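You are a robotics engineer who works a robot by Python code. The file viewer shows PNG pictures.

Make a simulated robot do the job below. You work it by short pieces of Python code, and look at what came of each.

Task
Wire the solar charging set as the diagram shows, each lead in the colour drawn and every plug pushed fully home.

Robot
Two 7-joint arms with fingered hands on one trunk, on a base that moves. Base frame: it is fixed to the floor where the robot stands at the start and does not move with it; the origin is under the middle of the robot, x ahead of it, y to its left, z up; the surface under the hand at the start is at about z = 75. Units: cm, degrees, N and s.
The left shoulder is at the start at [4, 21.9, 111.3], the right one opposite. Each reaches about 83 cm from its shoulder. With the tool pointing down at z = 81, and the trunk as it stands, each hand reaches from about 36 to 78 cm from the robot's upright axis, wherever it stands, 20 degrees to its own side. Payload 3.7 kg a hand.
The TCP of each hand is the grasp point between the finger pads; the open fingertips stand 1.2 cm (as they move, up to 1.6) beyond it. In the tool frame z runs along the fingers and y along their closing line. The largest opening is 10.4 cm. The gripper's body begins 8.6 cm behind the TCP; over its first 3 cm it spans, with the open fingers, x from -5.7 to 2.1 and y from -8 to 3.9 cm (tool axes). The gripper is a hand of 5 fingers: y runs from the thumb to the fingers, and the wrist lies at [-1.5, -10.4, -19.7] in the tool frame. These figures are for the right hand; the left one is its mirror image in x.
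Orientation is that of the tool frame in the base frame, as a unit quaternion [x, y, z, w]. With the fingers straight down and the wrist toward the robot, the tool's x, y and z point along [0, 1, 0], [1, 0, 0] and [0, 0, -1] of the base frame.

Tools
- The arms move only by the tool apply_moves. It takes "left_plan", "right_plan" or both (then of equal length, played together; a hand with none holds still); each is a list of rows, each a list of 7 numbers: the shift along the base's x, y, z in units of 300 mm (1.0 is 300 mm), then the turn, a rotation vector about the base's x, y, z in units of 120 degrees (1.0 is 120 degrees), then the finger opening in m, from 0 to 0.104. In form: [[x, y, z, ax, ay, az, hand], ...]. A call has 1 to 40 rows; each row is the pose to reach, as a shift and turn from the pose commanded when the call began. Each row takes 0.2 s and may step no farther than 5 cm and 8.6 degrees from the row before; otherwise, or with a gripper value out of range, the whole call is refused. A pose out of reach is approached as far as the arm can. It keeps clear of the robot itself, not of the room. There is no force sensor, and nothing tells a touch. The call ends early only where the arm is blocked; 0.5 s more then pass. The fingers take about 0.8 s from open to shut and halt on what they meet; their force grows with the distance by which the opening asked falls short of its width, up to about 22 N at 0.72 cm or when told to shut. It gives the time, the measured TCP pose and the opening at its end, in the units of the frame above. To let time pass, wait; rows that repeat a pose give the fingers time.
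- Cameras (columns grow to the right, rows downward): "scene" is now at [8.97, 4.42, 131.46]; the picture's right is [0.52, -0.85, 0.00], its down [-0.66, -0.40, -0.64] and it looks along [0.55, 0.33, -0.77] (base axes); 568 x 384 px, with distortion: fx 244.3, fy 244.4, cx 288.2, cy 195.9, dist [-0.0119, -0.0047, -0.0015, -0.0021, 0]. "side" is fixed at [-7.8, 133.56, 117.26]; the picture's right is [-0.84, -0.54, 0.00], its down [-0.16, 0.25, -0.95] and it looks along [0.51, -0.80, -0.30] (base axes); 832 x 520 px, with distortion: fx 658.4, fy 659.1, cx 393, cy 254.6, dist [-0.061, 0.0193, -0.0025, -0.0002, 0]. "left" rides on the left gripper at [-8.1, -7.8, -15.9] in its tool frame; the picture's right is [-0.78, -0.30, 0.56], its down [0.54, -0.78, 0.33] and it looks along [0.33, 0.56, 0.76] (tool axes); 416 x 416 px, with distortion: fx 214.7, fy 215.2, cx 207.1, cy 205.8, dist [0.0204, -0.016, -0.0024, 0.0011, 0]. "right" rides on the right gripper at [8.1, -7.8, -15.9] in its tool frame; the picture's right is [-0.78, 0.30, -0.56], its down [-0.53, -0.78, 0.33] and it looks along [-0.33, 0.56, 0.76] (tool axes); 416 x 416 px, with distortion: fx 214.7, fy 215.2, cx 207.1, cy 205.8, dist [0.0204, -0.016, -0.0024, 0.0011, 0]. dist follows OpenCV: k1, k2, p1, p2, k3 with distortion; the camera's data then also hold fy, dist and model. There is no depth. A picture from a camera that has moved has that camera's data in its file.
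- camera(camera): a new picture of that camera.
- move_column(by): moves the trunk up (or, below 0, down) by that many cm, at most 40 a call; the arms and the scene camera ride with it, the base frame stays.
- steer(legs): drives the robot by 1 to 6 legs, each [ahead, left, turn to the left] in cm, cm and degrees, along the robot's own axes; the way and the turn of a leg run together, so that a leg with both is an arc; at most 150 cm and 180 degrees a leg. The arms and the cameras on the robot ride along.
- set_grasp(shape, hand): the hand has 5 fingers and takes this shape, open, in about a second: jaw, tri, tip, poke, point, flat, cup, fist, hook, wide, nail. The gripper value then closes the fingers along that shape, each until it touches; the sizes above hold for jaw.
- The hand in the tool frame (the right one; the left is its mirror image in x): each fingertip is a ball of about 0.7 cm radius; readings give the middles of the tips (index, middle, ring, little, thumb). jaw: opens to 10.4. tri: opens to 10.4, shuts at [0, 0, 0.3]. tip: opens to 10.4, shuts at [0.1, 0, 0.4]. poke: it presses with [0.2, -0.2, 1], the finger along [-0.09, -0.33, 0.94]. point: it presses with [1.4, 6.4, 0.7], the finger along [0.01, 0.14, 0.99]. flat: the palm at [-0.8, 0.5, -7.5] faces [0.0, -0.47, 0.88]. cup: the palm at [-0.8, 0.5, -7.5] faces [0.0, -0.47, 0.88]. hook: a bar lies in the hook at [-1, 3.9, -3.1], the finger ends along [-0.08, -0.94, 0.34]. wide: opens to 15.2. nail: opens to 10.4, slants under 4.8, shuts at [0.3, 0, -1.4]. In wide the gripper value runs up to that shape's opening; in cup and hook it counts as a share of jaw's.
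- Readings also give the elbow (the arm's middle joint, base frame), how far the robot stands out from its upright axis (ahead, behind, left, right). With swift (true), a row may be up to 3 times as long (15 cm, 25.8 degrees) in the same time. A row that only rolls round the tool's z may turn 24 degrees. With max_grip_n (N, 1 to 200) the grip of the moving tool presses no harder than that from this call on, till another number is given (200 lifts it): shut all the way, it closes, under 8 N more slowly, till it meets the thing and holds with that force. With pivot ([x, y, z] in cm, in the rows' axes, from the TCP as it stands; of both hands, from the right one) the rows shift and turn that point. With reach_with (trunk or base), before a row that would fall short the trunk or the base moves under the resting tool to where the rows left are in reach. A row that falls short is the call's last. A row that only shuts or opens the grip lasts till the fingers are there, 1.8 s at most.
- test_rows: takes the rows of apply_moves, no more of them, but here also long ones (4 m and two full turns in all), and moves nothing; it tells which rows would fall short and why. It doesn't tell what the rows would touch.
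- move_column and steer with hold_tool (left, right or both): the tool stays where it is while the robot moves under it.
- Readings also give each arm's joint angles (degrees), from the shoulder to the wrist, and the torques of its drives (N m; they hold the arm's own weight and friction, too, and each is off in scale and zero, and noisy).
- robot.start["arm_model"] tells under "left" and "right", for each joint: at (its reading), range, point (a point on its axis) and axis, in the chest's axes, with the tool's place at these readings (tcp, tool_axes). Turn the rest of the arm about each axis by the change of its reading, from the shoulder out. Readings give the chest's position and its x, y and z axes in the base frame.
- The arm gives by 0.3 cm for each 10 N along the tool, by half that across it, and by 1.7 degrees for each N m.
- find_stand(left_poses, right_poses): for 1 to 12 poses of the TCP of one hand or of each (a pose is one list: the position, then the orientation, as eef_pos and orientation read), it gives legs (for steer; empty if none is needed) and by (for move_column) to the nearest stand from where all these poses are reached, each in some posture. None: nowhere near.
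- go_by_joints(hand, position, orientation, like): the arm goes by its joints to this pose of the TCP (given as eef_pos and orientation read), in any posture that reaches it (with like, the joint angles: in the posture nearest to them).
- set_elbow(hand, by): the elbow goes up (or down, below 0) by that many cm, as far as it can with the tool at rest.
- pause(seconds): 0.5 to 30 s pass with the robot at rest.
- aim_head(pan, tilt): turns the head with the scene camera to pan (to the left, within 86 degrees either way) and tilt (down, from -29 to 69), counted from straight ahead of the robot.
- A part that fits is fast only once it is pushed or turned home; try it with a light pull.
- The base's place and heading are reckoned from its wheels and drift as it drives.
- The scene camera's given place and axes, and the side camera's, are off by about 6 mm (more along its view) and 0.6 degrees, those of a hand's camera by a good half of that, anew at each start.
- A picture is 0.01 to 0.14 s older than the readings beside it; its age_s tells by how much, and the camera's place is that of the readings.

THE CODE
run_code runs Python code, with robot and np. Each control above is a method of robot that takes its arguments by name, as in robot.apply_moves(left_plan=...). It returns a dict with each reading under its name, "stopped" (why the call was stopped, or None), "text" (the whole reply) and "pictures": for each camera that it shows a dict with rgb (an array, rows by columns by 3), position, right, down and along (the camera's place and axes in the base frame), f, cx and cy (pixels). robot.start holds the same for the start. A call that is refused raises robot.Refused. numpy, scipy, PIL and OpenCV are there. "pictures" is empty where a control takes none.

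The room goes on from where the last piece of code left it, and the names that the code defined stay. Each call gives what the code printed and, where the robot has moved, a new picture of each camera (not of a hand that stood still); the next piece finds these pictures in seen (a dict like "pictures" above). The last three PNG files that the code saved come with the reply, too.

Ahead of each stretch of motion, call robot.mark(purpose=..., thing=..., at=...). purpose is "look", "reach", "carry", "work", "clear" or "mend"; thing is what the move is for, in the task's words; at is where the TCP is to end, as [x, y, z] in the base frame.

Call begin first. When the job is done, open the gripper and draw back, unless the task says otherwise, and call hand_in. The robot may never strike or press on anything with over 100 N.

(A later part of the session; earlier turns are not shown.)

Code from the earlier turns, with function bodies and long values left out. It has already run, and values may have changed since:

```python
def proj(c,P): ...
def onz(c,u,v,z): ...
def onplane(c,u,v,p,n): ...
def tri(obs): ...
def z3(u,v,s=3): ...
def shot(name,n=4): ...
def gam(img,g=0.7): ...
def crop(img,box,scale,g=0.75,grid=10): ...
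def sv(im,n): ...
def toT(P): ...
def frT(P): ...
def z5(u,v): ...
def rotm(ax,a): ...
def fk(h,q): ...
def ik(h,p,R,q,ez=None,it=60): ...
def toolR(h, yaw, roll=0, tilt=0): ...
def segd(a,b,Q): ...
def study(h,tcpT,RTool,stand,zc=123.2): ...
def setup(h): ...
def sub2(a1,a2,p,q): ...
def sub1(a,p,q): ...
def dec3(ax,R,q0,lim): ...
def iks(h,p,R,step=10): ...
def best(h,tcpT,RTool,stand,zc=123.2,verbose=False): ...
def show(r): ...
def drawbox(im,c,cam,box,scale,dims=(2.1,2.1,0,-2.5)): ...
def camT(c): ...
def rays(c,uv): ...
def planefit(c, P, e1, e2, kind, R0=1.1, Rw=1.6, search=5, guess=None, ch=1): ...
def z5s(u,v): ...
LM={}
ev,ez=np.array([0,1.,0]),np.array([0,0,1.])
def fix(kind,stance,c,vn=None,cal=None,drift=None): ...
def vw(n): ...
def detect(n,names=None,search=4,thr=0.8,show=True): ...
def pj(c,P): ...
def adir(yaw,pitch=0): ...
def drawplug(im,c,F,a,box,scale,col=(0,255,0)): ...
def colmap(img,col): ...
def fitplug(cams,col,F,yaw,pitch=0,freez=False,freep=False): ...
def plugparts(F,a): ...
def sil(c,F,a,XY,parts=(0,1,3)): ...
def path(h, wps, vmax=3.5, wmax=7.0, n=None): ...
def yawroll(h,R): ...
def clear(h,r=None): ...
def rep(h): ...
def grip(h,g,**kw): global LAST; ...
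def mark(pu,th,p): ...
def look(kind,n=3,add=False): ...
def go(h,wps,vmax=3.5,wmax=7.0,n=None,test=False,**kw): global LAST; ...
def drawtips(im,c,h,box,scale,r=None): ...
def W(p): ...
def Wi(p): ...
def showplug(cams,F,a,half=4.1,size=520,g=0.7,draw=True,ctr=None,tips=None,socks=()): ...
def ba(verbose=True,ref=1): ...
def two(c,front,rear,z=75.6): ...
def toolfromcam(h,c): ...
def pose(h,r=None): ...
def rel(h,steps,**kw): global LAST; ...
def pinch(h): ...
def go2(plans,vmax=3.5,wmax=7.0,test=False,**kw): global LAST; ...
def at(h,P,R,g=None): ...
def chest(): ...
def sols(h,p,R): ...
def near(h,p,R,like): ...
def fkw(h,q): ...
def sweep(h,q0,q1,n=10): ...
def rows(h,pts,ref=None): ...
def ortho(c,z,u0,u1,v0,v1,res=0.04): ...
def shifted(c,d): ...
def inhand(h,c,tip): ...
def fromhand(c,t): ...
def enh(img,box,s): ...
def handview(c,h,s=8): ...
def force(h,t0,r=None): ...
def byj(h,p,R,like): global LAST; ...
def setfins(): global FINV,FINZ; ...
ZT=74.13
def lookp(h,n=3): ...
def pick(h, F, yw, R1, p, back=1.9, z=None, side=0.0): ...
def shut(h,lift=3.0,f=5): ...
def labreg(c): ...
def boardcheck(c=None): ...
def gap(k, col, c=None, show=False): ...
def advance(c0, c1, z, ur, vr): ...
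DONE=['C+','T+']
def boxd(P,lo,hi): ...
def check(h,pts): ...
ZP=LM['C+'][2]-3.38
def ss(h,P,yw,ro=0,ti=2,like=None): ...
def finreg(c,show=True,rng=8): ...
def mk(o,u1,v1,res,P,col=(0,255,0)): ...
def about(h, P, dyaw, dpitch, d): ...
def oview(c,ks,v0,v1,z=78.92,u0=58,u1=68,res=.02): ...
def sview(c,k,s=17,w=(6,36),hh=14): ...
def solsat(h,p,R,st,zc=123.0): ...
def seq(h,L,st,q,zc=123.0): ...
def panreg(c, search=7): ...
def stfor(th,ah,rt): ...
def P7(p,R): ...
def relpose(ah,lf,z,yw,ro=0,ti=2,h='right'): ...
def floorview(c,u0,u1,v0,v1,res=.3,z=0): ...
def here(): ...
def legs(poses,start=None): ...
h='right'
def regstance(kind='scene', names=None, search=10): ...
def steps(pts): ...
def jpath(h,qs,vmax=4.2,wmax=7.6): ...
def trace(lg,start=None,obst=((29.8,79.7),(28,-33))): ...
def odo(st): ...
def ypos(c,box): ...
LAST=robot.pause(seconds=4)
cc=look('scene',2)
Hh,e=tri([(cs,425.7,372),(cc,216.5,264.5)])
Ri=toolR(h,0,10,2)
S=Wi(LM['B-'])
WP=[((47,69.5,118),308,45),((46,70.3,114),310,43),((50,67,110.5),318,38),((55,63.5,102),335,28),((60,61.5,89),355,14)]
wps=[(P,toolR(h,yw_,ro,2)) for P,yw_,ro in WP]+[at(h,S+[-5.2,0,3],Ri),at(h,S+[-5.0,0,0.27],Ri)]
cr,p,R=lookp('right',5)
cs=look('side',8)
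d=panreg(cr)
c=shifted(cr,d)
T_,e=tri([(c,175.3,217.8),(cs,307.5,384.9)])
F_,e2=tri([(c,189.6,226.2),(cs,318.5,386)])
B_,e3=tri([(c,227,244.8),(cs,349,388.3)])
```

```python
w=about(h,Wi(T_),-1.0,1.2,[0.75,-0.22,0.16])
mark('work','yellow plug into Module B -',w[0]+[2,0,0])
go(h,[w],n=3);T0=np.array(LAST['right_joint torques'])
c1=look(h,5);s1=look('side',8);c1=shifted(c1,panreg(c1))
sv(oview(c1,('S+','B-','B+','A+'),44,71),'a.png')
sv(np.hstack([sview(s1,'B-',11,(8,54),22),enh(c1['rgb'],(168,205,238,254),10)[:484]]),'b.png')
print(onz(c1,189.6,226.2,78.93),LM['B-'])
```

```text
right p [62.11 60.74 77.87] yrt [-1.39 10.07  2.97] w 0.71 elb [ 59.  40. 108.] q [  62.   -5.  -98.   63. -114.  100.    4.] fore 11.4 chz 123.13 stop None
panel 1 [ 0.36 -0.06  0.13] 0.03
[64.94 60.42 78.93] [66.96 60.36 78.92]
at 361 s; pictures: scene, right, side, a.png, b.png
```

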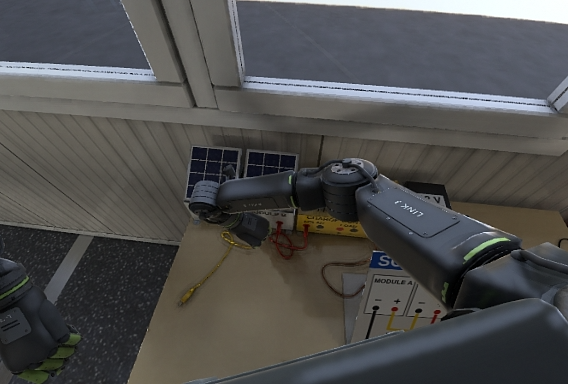

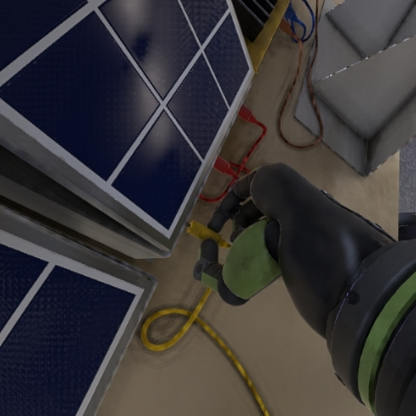

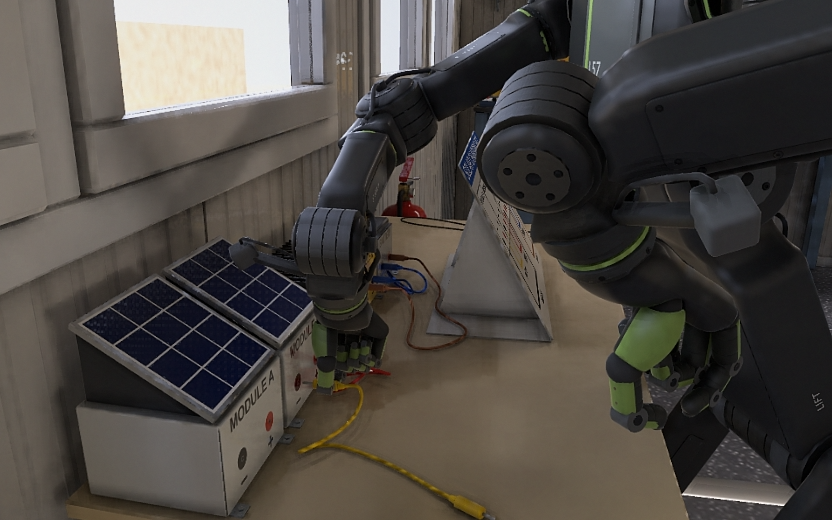

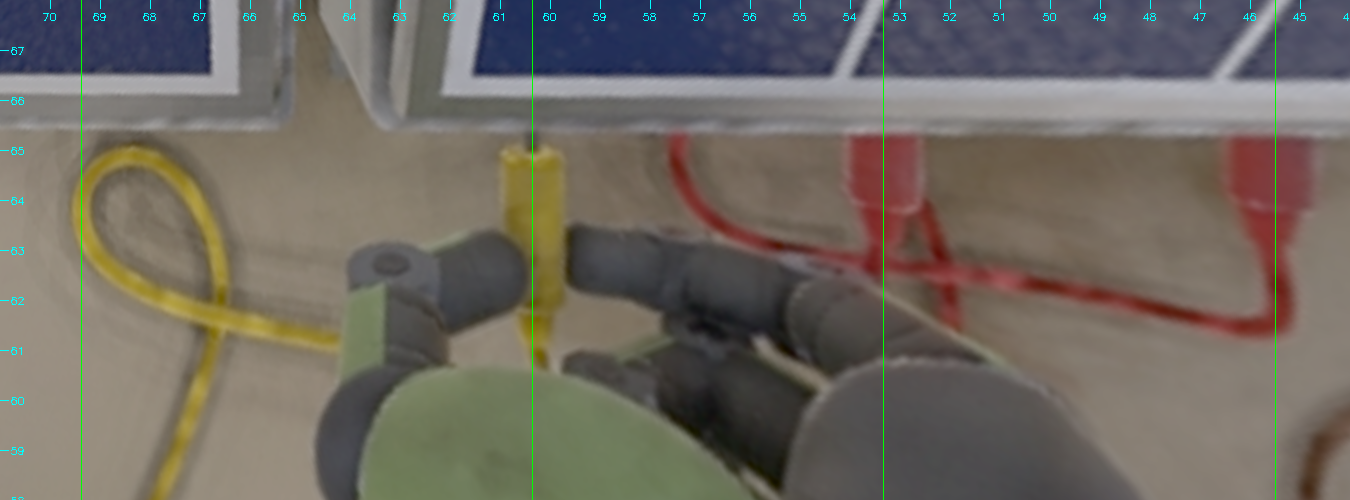

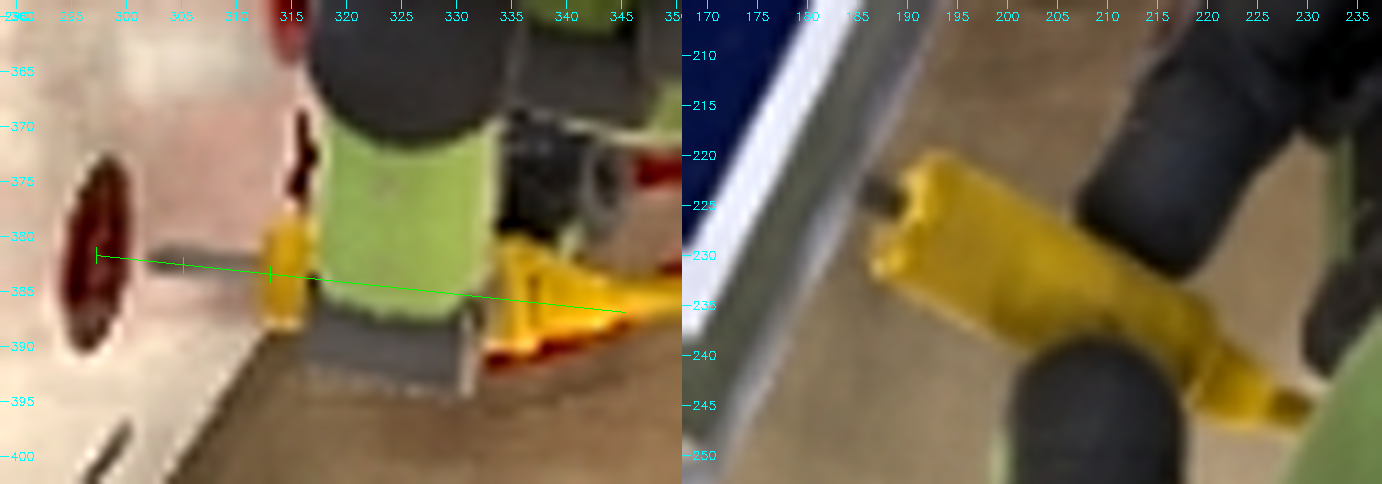

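```python
rel(h,[(0.4,0,-.02),(0.8,0,-.02),(1.15,0,-.02)]);F=force(h,T0);print('F',F)
c2=look(h,3);s2=look('side',6)
if F[0]<4.8:
    rel(h,[(0.45,0,0),(0.85,0,0)]);F=force(h,T0);print('F',F)
c5=look(h,3);s5=look('side',6)
sv(np.hstack([sview(s,'B-',11,(8,54),22) for s in (s2,s5)]),'a.png')
sv(np.hstack([handview(c,h) for c in (c2,c5)]),'b.png')
```

```text
right p [63.12 60.77 77.78] yrt [-1.31 10.13  2.93] w 0.74 elb [ 59.  40. 109.] q [  63.   -5.  -98.   60. -114.   99.    2.] fore 11.7 chz 123.16 stop None
   tips [0.45, 0.95, -1.41] [0.2, -1.19, -1.49] tq [14.19, -1.97, 5.84, 0.83, -0.66, 0.47, -0.22] t 361.5
F [ 2.59  0.38 -0.1 ]
right p [63.74 60.88 77.82] yrt [-1.33 10.16  2.79] w 0.75 elb [ 59.  40. 109.] q [  63.   -5.  -98.   59. -114.   99.    1.] fore 11.9 chz 123.16 stop None
   tips [0.29, 1.03, -1.41] [0.13, -1.17, -1.67] tq [16.36, -0.12, 5.98, -0.15, -1.59, 0.43, -0.11] t 362.2
F [7.07 0.44 0.5 ]
at 362 s; pictures: scene, right, side, a.png, b.png
```

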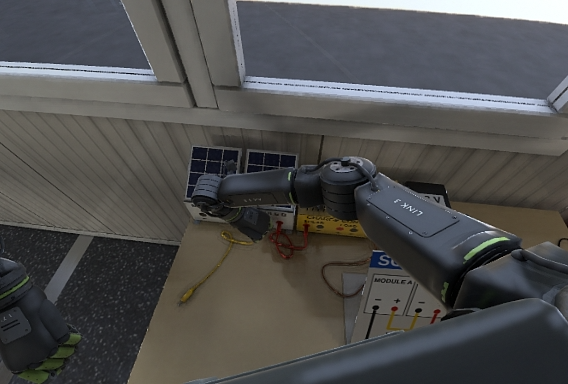

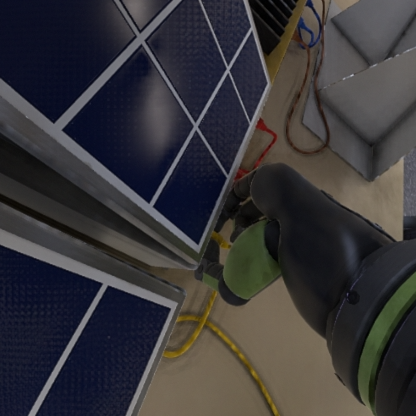

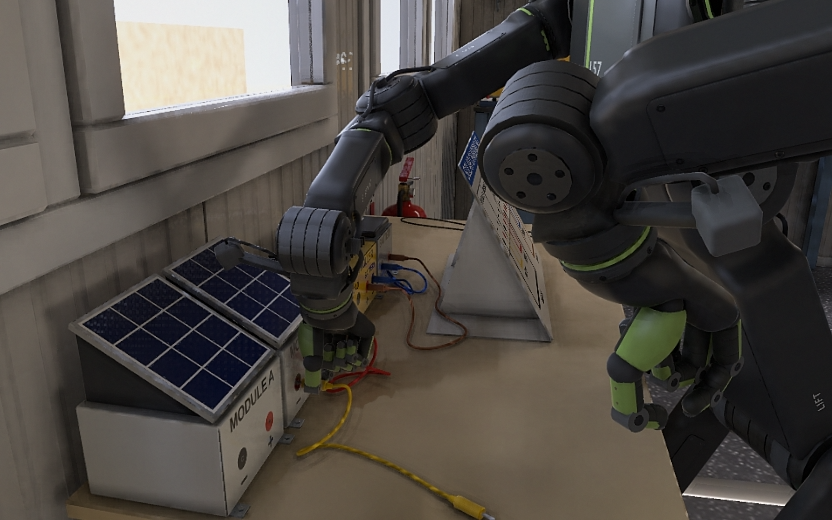

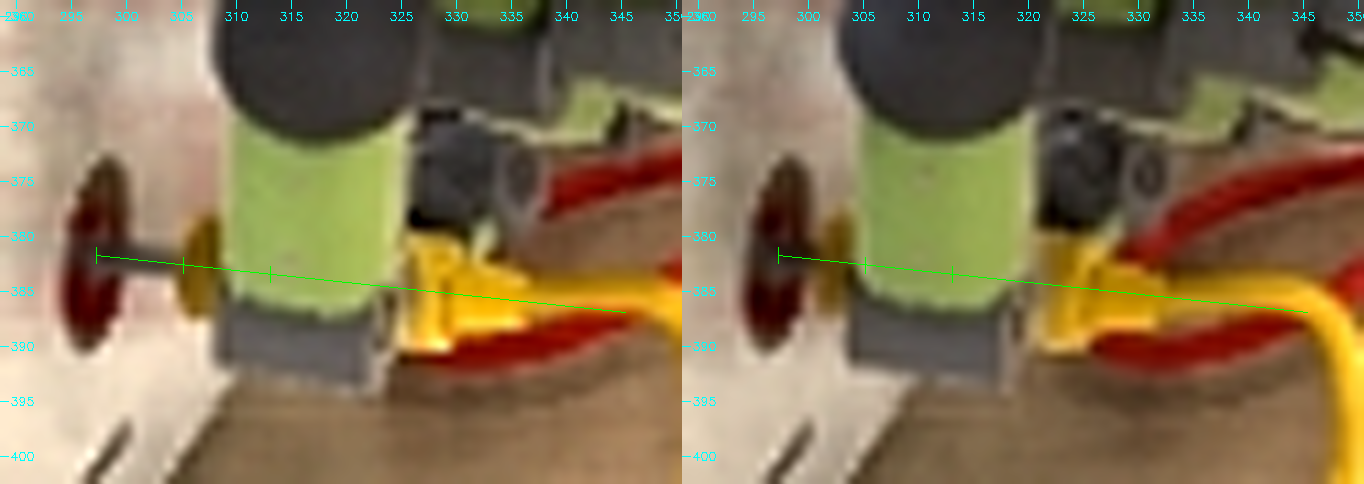

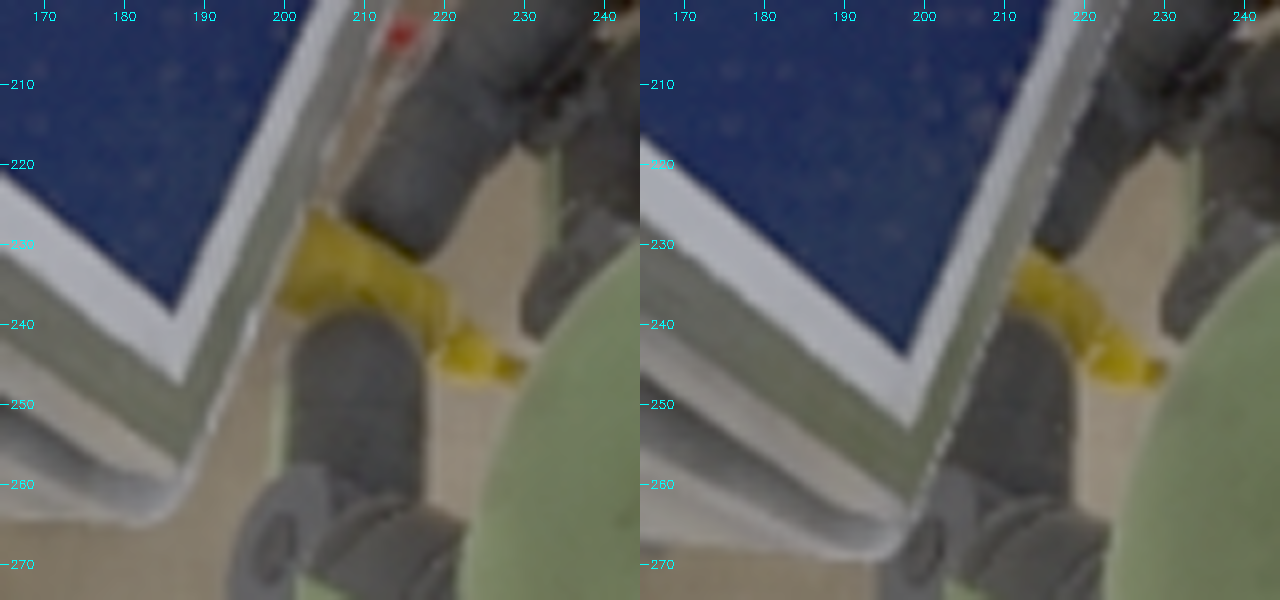

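```python
rel(h,[(-0.4,0,0),(-0.4,0,0,2.0),(-1.2,0,-.04,2.0),(-1.88,0,-.08,2.0)],max_grip_n=5)
c6=look(h,3);s6=look('side',6)
rel(h,[(0,0,0,0.0)],max_grip_n=22);c7=look(h,3)
rel(h,[(0.5,0,.03),(1.0,0,.1),(1.4,0,.17),(1.75,0,.22)]);print('F',force(h,T0))
c8=look(h,3);s8=look('side',8)
sv(np.hstack([sview(s,'B-',11,(8,54),22) for s in (s6,s8)]),'a.png')
sv(np.hstack([handview(c,h,6) for c in (c6,c7,c8)]),'b.png')
```

```text
right p [62.28 60.77 77.69] yrt [-1.43 10.06  3.  ] w 2.05 elb [ 59.  39. 108.] q [  62.   -5.  -98.   62. -114.  100.    4.] fore 11.2 chz 123.25 stop None
   tips [0.18, 1.8, -1.42] [0.19, -1.75, -1.49] tq [13.26, -1.68, 6.27, 1.83, 0.04, 0.72, -0.2] t 364.1
right p [62.21 60.77 77.7 ] yrt [-1.44 10.1   2.94] w 0.37 elb [ 59.  39. 108.] q [  62.   -5.  -98.   62. -114.  100.    4.] fore 11.2 chz 123.25 stop None
   tips [0.44, 0.61, -1.39] [0.39, -1.19, -1.57] tq [14.18, -1.95, 5.75, 1.42, -0.69, 0.6, -0.19] t 365.6
right p [62.82 60.83 77.89] yrt [-1.15 10.12  2.41] w 0.0 elb [ 59.  40. 109.] q [  63.   -5.  -98.   60. -114.   99.    2.] fore 11.9 chz 123.21 stop None
   tips [0.37, 0.62, -1.28] [0.19, -0.97, -1.44] tq [22.83, 4.65, 6.51, -3.06, -4.85, 0.23, 0.33] t 366.9
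F [21.55  2.05  1.82]
at 367 s; pictures: scene, right, side, a.png, b.png
```

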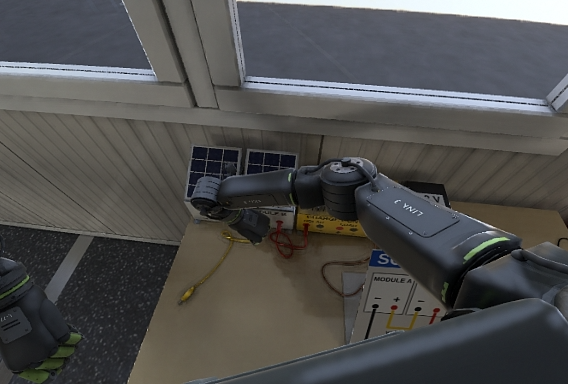

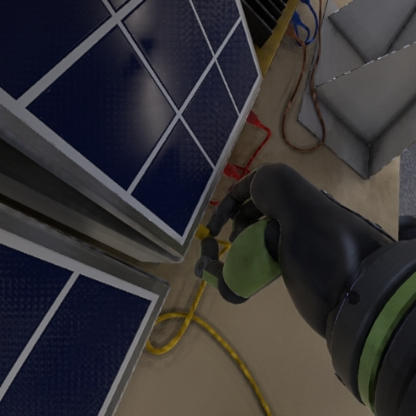

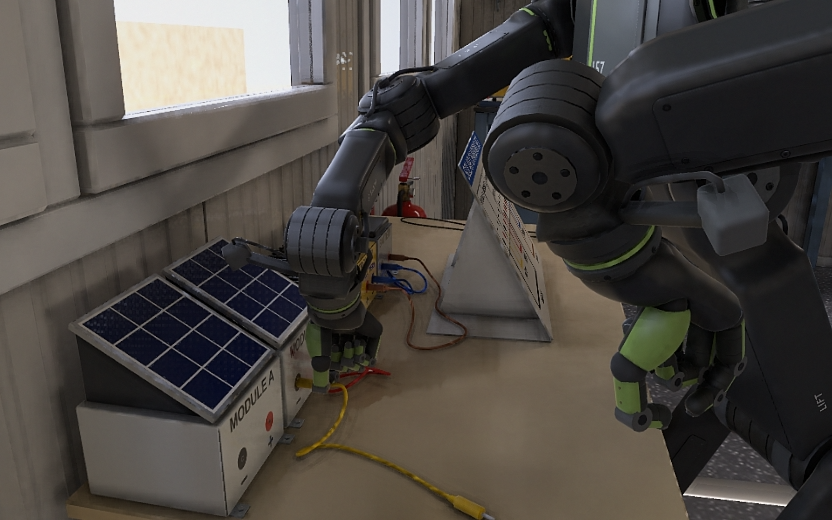

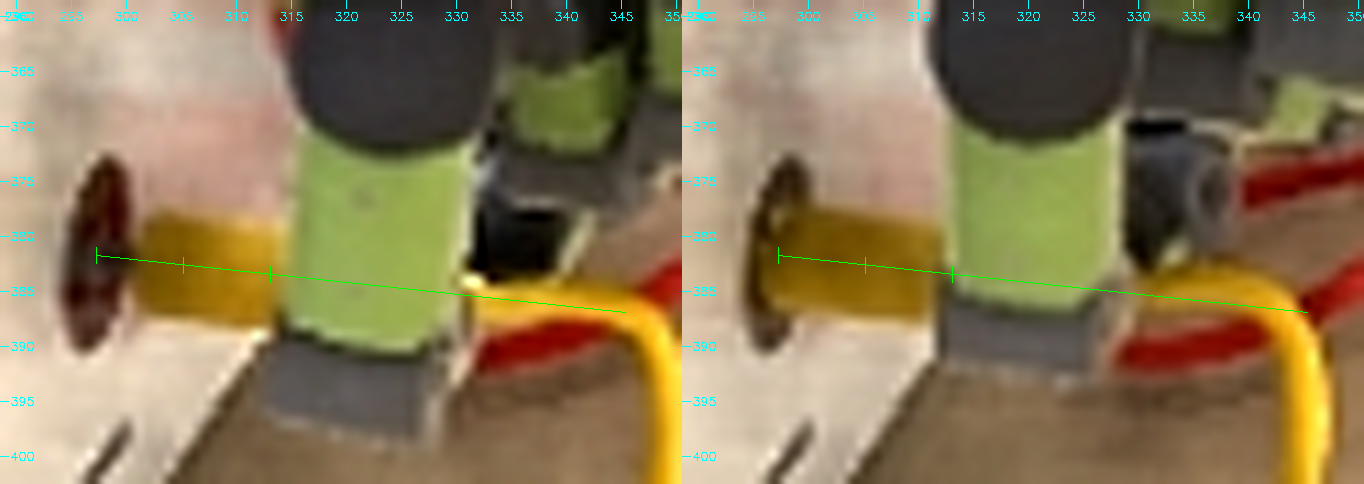

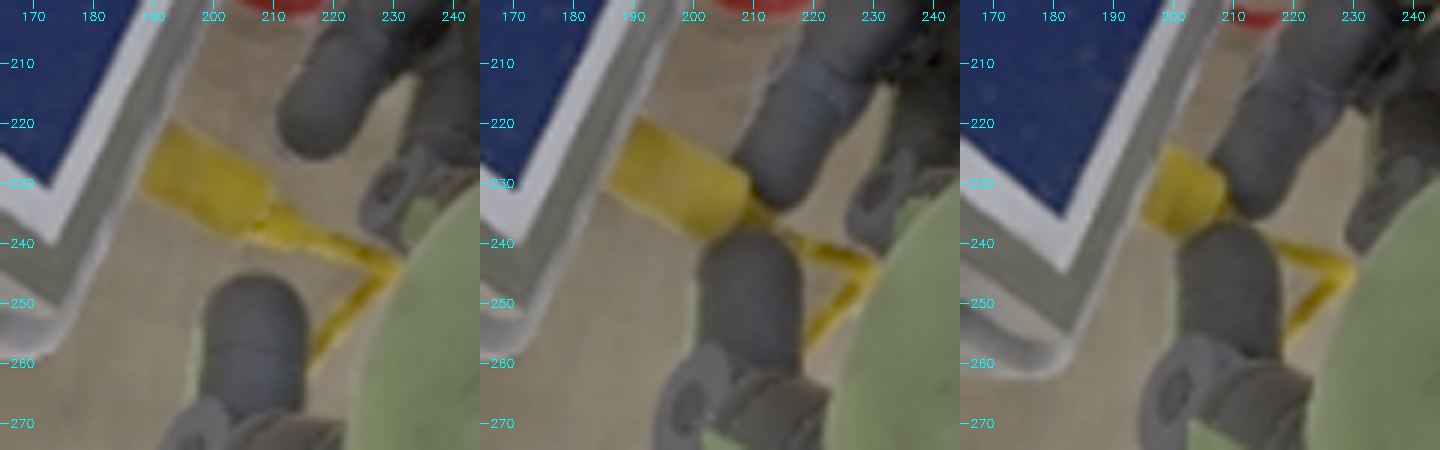

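```python
rel(h,[(-0.7,0,-.04),(-1.15,0,-.08),(-1.45,0,-.1)]);print('F',force(h,T0))
s9=look('side',8)
p,R=pose(h)
mark('clear','yellow plug in Module B -',p-R[:,2]*5)
rel(h,[(0,0,0,2.0)],max_grip_n=5)
s10=look('side',8);cc=look('scene',6);c10=look(h,4)
DONE.append('B-')
F,yw,L=two(s10,(483,512),(455,500),ZP);print(F,yw,L)
F,yw,pt,sc=fitplug([s10,cc],'yellow',F,yw,0);print(F,yw,sc)
sv(np.hstack([sview(s,'B-',11,(8,54),22) for s in (s9,s10)]),'a.png')
sv(showplug([s10,cc],F,adir(yw)),'b.png')
sv(oview(c10,('S+','B-','B+','A+'),44,71),'c.png')
```

```text
right p [62.62 60.76 77.8 ] yrt [-1.34 10.13  3.06] w 0.0 elb [ 59.  40. 108.] q [  63.   -5.  -98.   62. -114.  100.    3.] fore 11.5 chz 123.17 stop None
   tips [0.42, 0.49, -1.3] [0.29, -1.09, -1.44] tq [12.04, -3.29, 6.26, 2.42, 0.38, 0.52, -0.29] t 368.1
F [-2.5   0.09  0.25]
right p [62.64 60.67 77.77] yrt [-1.34 10.09  3.1 ] w 2.05 elb [ 59.  40. 108.] q [  63.   -5.  -98.   62. -114.  100.    3.] fore 11.5 chz 123.17 stop None
   tips [0.33, 1.75, -1.4] [0.22, -1.81, -1.56] tq [13.0, -2.25, 5.9, 1.99, -0.12, 0.67, -0.17] t 369.4
[43.44 75.22 75.53] 156.24011853217706 3.0624630725526103
[43.73 75.43 75.53] 149.93709818703735 0.8356928825035195
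at 369 s; pictures: scene, right, side, a.png, b.png, c.png
```

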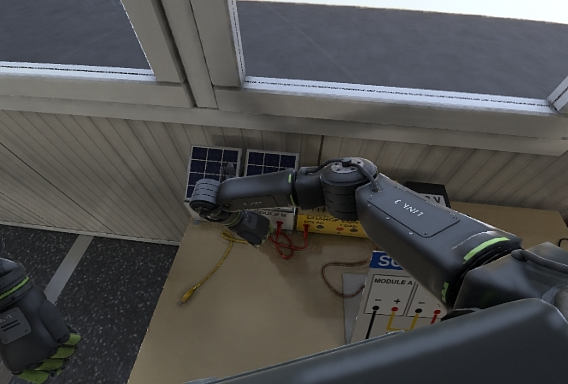

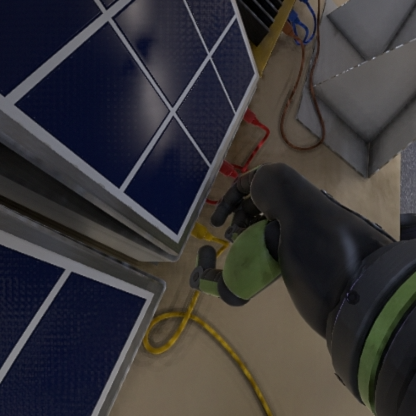

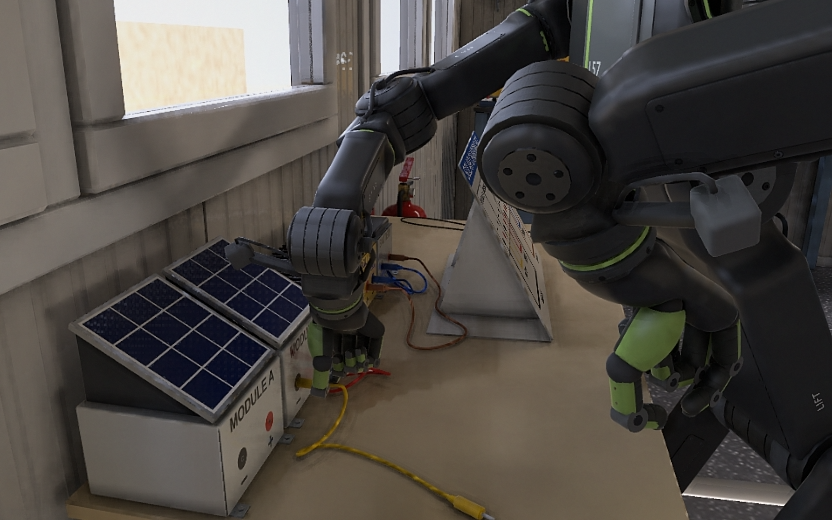

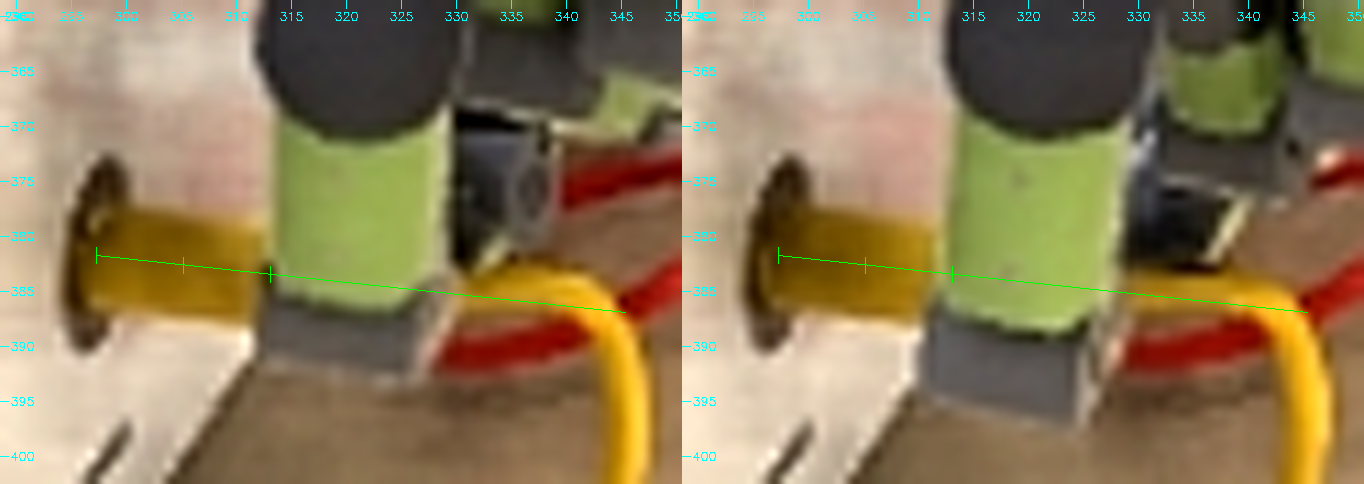

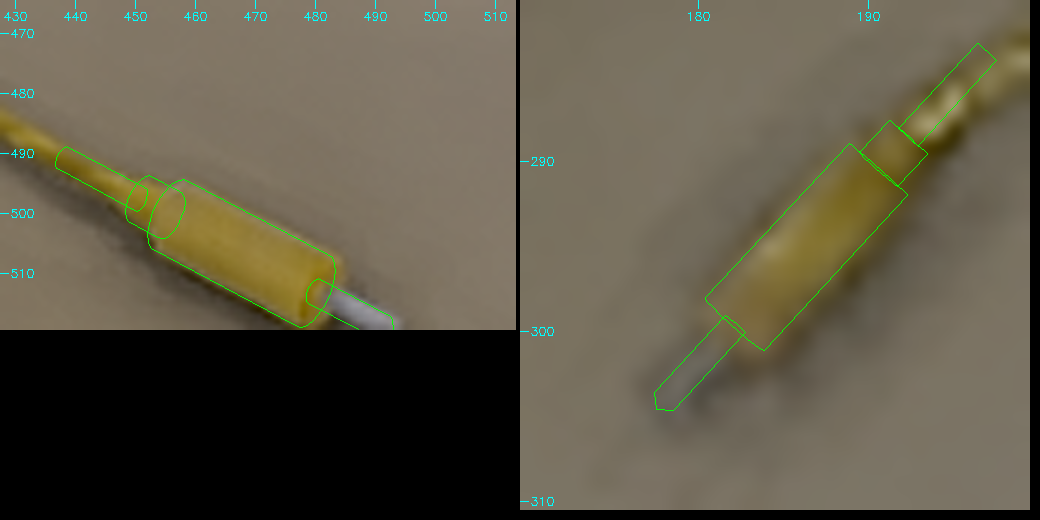

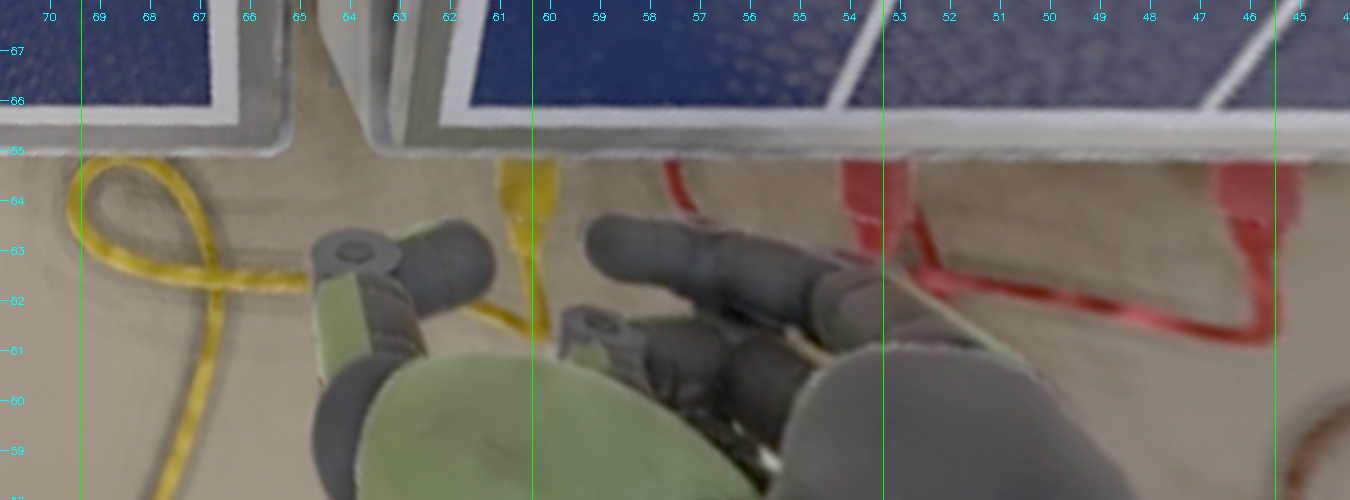

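```python
F=F+adir(yw)*0.1
R1=toolR('left',yw,0,2);tp=Wi(F-adir(yw)*1.9)-R1@np.array([-.28,0,-1.45]);tp[2]=ZT
wr=[(p-R[:,2]*4.5+[-.4,0,0],R),((61.5,57,93),toolR('right',-12,15,2)),((61.5,45,106),toolR('right',-48,22,2)),((60,30,109),toolR('right',-90,25,2))]
wl=[((38,80,89),toolR('left',140,0,2)),(tp+[0,0,5],R1)]
check('right',path('right',wr,3,7));check('left',path('left',wl+[(tp,R1)],3,7))
mark('reach','yellow lead free plug',tp+[0,0,5])
go2({'right':wr,'left':wl},3,7,test=True)
```

```text
19 {'modules': (2.3, 'kn1', 0), 'B+': (2.0, 'mid', 0), 'B-': (2.4, 'thtip', 0)}
12 {}
NOT MOVED 19 every row is in reach
left fingertips at the last pose, as now bent (base frame): [[13.9, 84.1, 80.7], [15.5, 86.0, 84.0], [17.2, 86.0, 84.7], [18.3, 86.0, 85.3], [14.4, 87.5, 80.8]]
right fingertips at the last pose, as now bent (base frame): [[42.7, 49.0, 109.6], [42.8, 50.5, 113.4], [42.2, 52.0, 114.3], [41.6, 53.0, 114.9], [45.7, 50.3, 111.2]]
at 369 s; pictures: scene, side
```

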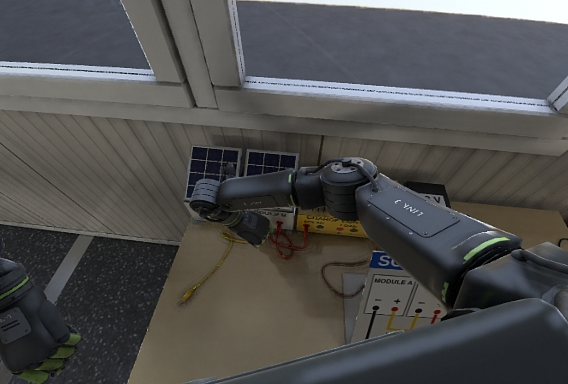

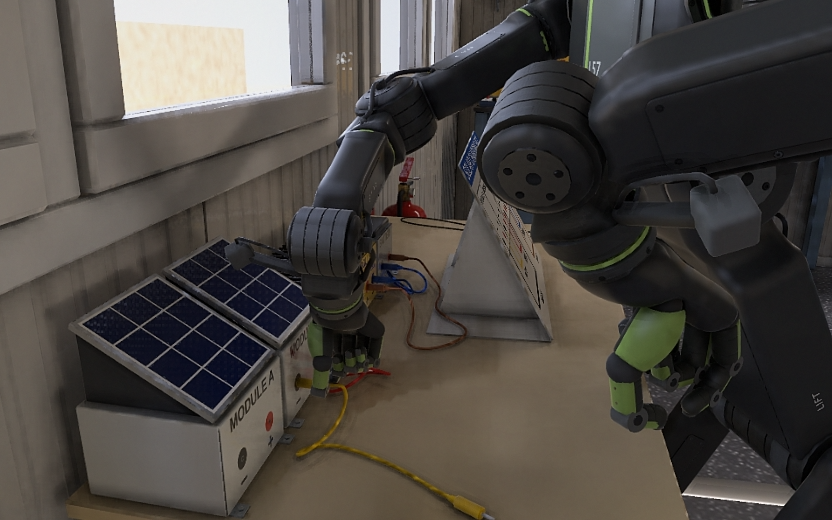

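```python
go2({'right':wr,'left':wl},3,7)
h='left';cl,p,R=lookp(h,5);cs=look('side',6)
F2,yw2,_,sc=fitplug([cl],'yellow',F,yw);print(F,yw,F2,yw2,sc)
sv(showplug([cl,cs],F2,adir(yw2),tips=h),'a.png')
```

```text
right p [ 60.18  30.07 109.1 ] yrt [-90.81  24.76   1.79] w 2.07 elb [ 56.   4. 126.] q [102.  67. -85. 132. -64. 101.  88.] fore 24.9 chz 123.41 stop None
left p [45.06 74.55 79.18] yrt [149.77  -0.02   2.26] w 2.02 elb [ 32.  96. 115.] q [  70.   50. -110.   98.  -68.   62.   76.] fore 48.4 chz 123.41 stop None
[43.65 75.48 75.53] 149.93709818703735 [43.44 75.51 75.53] 161.62727695234165 0.8373275880995874
at 374 s; pictures: scene, right, left, side, a.png
```

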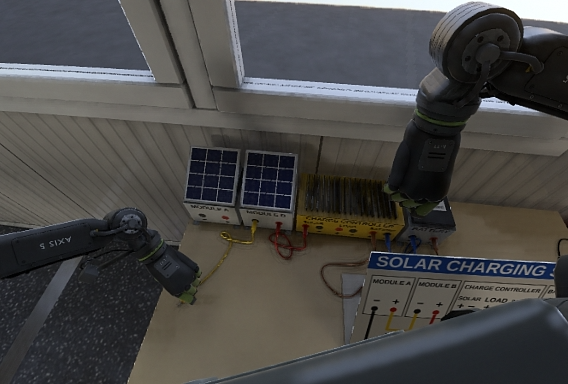

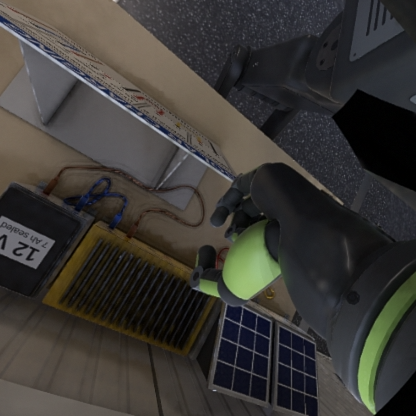

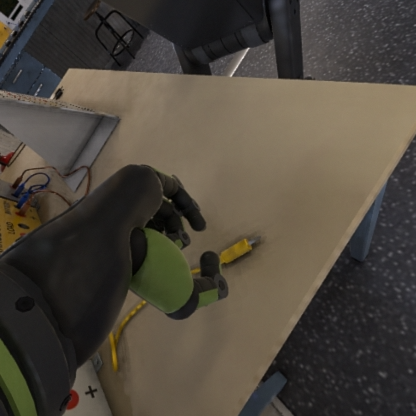

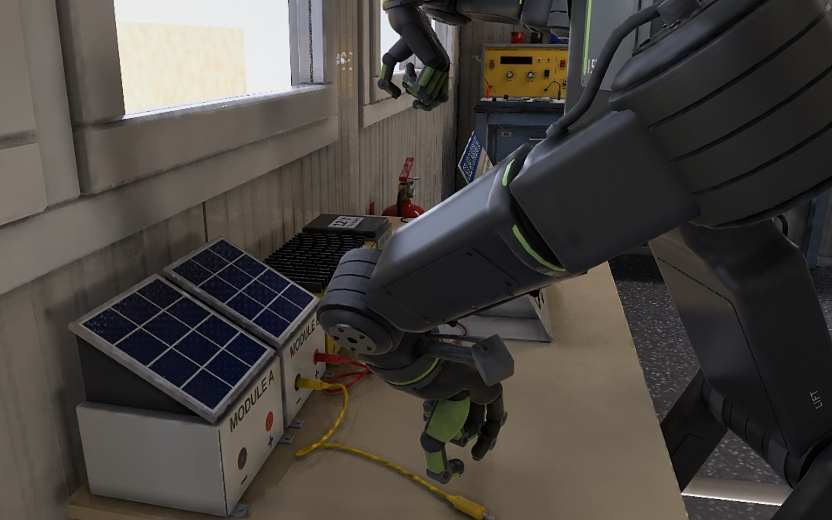

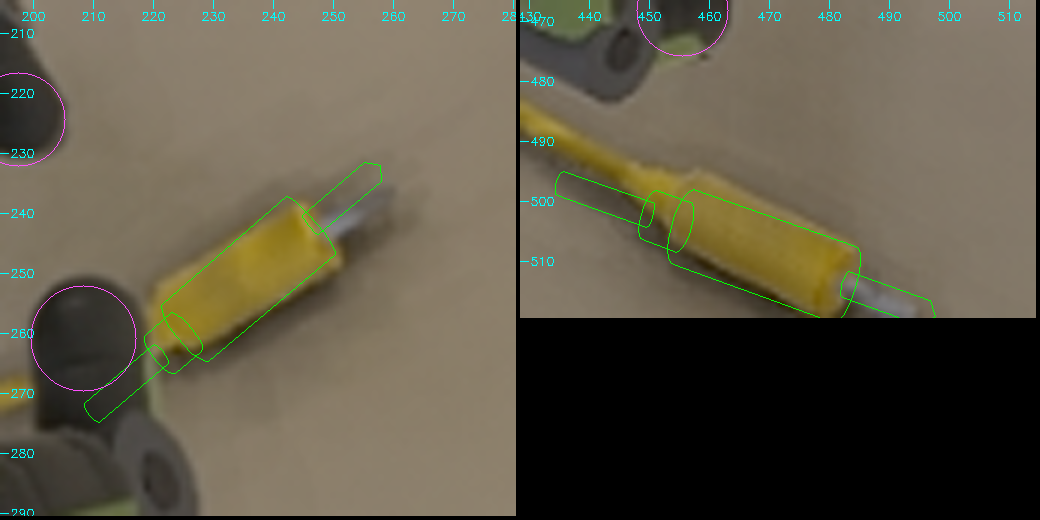

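```python
F2,yw2,L=two(cl,(247.7,243.6),(222.5,257.6),ZP);print(F2,yw2,L)
Fm=(F+F2)/2;yw=(yw+yw2)/2;R1=toolR(h,yw,0,2)
tp=Wi(Fm-adir(yw)*1.9)-R1@np.array([-.28,0,-1.45]);tp[2]=ZT
mark('reach','yellow lead free plug',tp)
go(h,[(tp+[0,0,3],R1),(tp+[0,0,1.3],R1,2.1)],1.5)
c1,p,R=lookp(h,4)
d=tp-p;print(d,pj(shifted(c1,[0,0,-1.1]),np.array([Fm,Fm+adir(yw)*1.5])),pj(c1,np.array([Fm,Fm+adir(yw)*1.5])))
sv(np.hstack([showplug([c1],Fm,adir(yw),tips=h,size=600),handview(c1,h)]),'b.png')
```

```text
[43.49 75.72 75.53] 149.84262991966727 3.028848170125429
left p [44.92 74.69 75.44] yrt [150.36  -0.2    1.92] w 2.1 elb [ 32.  95. 114.] q [  67.   47. -112.   93.  -68.   58.   73.] fore 48.7 chz 123.03 stop None
[ 0.13 -0.01 -1.31] [[220.94 231.95]
 [236.37 222.77]] [[227.17 235.13]
 [242.04 226.48]]
at 376 s; pictures: scene, left, side, b.png
```

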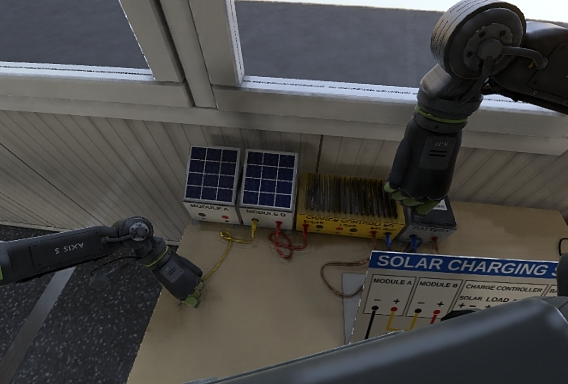

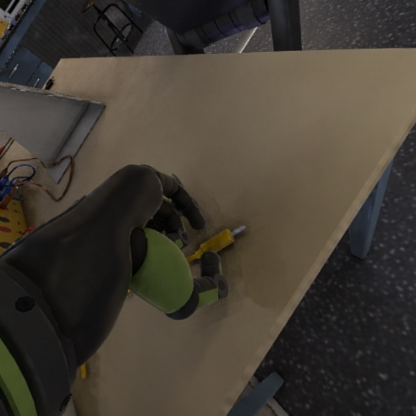

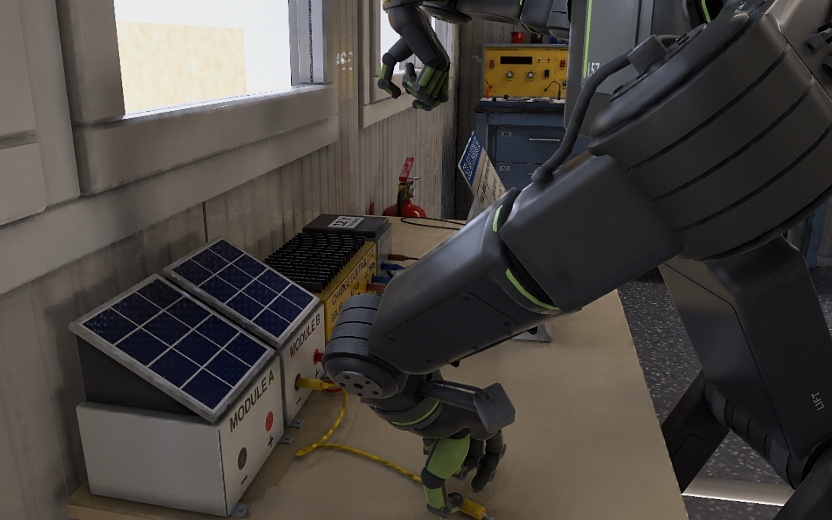

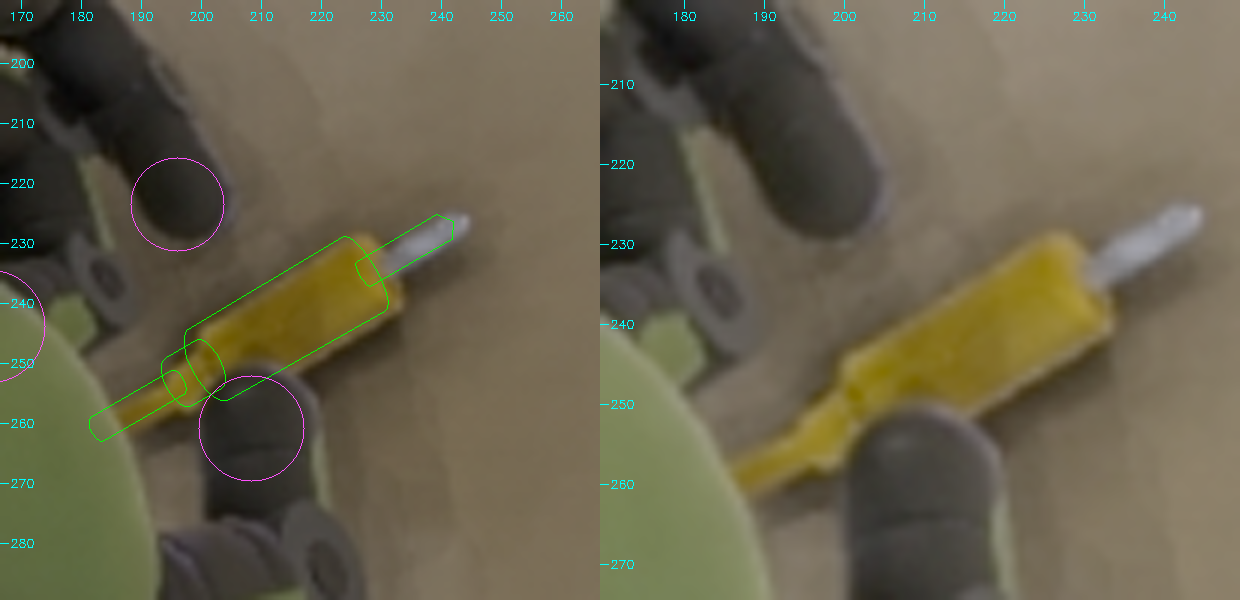

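```python
rel(h,[(.0,.05,-.8),(.0,.08,-1.33)]);c0=look(h)
mark('carry','yellow lead plug to Module A +',tp+[0,0,3])
c1=shut(h,3.0);c2=look(h)
sv(np.hstack([handview(c,h,6) for c in (c0,c1,c2)]),'a.png')
Ri=toolR(h,0,-12,2);S=Wi(LM['A+'])
wps=[((46.5,75,83),toolR(h,128,-2,2)),((50,75,87),toolR(h,85,-5,2)),((55,72.5,87),toolR(h,40,-8,2)),at(h,S+[-6.5,0,4],toolR(h,5,-12,2)),at(h,S+[-5.0,0,0.27],Ri)]
check(h,path(h,wps,2.3,7)+[at(h,S+[-2.4,0,0.27],Ri)]);go(h,wps,2.3,7,test=True)
```

```text
left p [45.1  74.68 74.23] yrt [150.37  -0.28   1.98] w 2.09 elb [ 33.  95. 113.] q [  66.   46. -112.   91.  -67.   58.   71.] fore 48.8 chz 123.04 stop None
   tips [-0.27, 1.75, -1.42] [-0.31, -1.82, -1.47] tq [10.38, 2.78, 4.66, 1.55, 0.48, -0.15, -0.09] t 376.2
left p [44.95 74.58 74.29] yrt [150.31  -0.18   1.89] w 1.23 elb [ 33.  95. 113.] q [  66.   46. -112.   91.  -67.   58.   72.] fore 48.7 chz 123.04 stop None
   tips [-0.33, 1.13, -1.41] [-0.24, -1.34, -1.6] tq [11.43, 5.22, 4.57, 1.23, 0.24, 0.05, -0.08] t 376.9
left p [45.13 74.71 77.11] yrt [150.42  -0.38   1.93] w 0.79 elb [ 33.  96. 114.] q [  69.   49. -112.   96.  -68.   60.   75.] fore 48.6 chz 123.03 stop None
   tips [-0.4, 0.97, -1.28] [-0.26, -1.28, -1.57] tq [11.49, 3.75, 5.39, 1.73, 0.8, 0.18, -0.05] t 378.2
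26 {'modules': (0.4, 'kn1', 25), 'mod2': (2.9, 'cam', 25), 'B-': (3.8, 'thIP', 25)}
NOT MOVED 25 every row is in reach
left fingertips at the last pose, as now bent (base frame): [[31.4, 88.0, 79.0], [30.2, 87.1, 83.4], [28.8, 86.3, 84.1], [27.7, 86.0, 84.6], [32.1, 86.0, 79.7]]
at 378 s; pictures: scene, left, side, a.png
```

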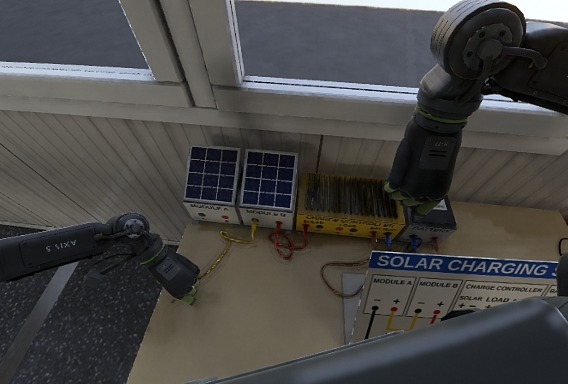

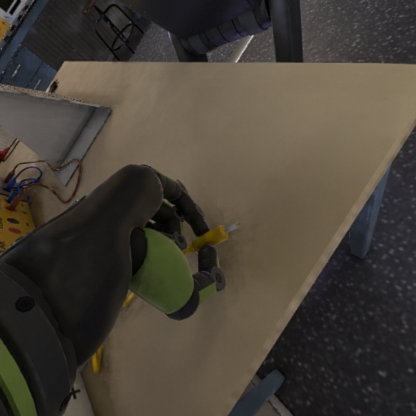

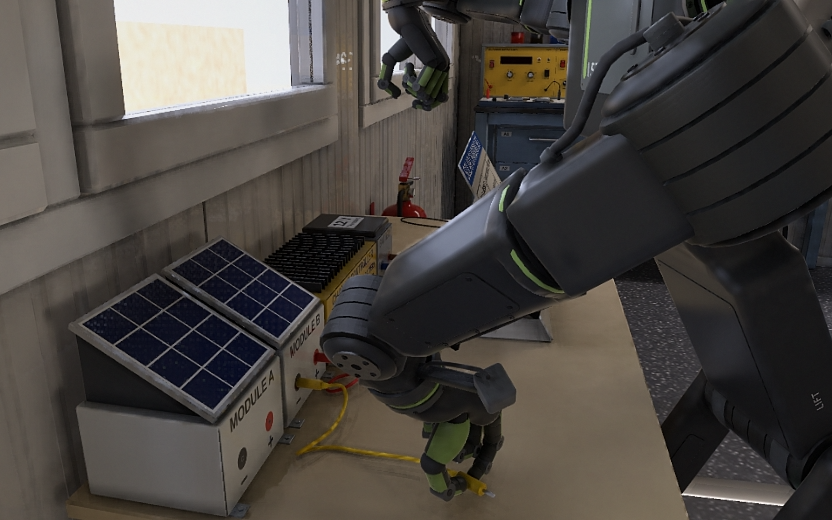

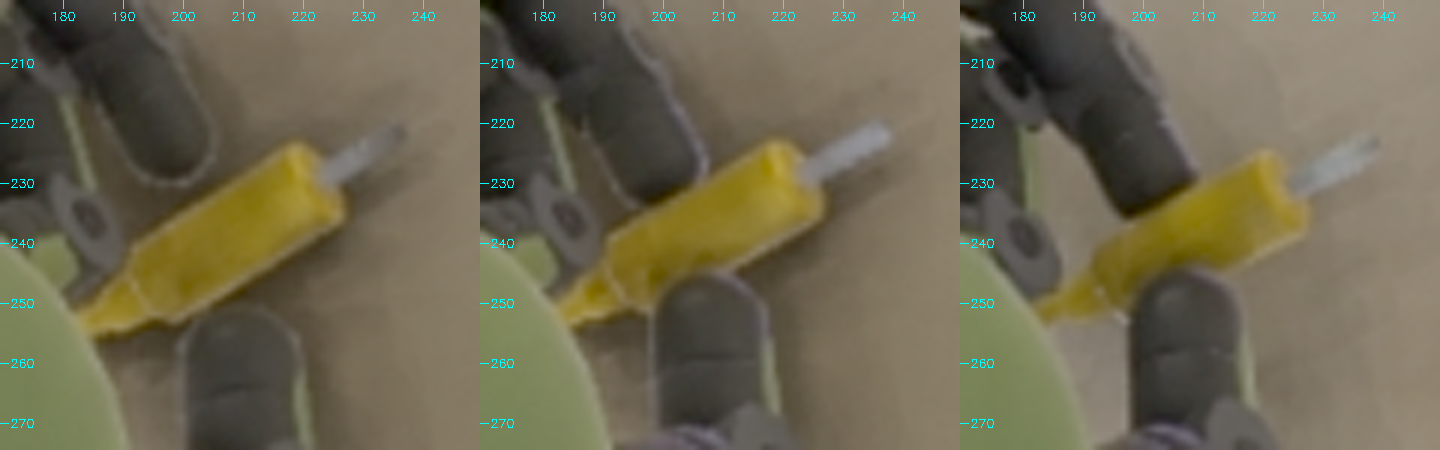

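```python
Ri=toolR(h,2.3,-12,2);wps[-1]=at(h,S+[-5.0,0.05,0.2],Ri)
mark('carry','yellow lead plug to Module A +',wps[-1][0])
go(h,wps,2.3,7,max_grip_n=8)
cl,p,R=lookp(h,5);cs=look('side',8);d=panreg(cl);c=shifted(cl,d)
sv(oview(c,('A+','B-','A-'),56,78),'a.png')
sv(np.hstack([sview(cs,'A+',11,(8,54),22),enh(cl['rgb'],(176,210,246,259),10)[:484]]),'b.png')
```

```text
left p [61.4  68.92 77.67] yrt [  2.61 -11.42   1.99] w 0.68 elb [ 47.  83. 117.] q [  80.   13. -124.   89. -114.   77.  -18.] fore 29.7 chz 123.34 stop None
panel 1 [-0.15  0.08  0.04] 0.01
at 384 s; pictures: scene, left, side, a.png, b.png
```

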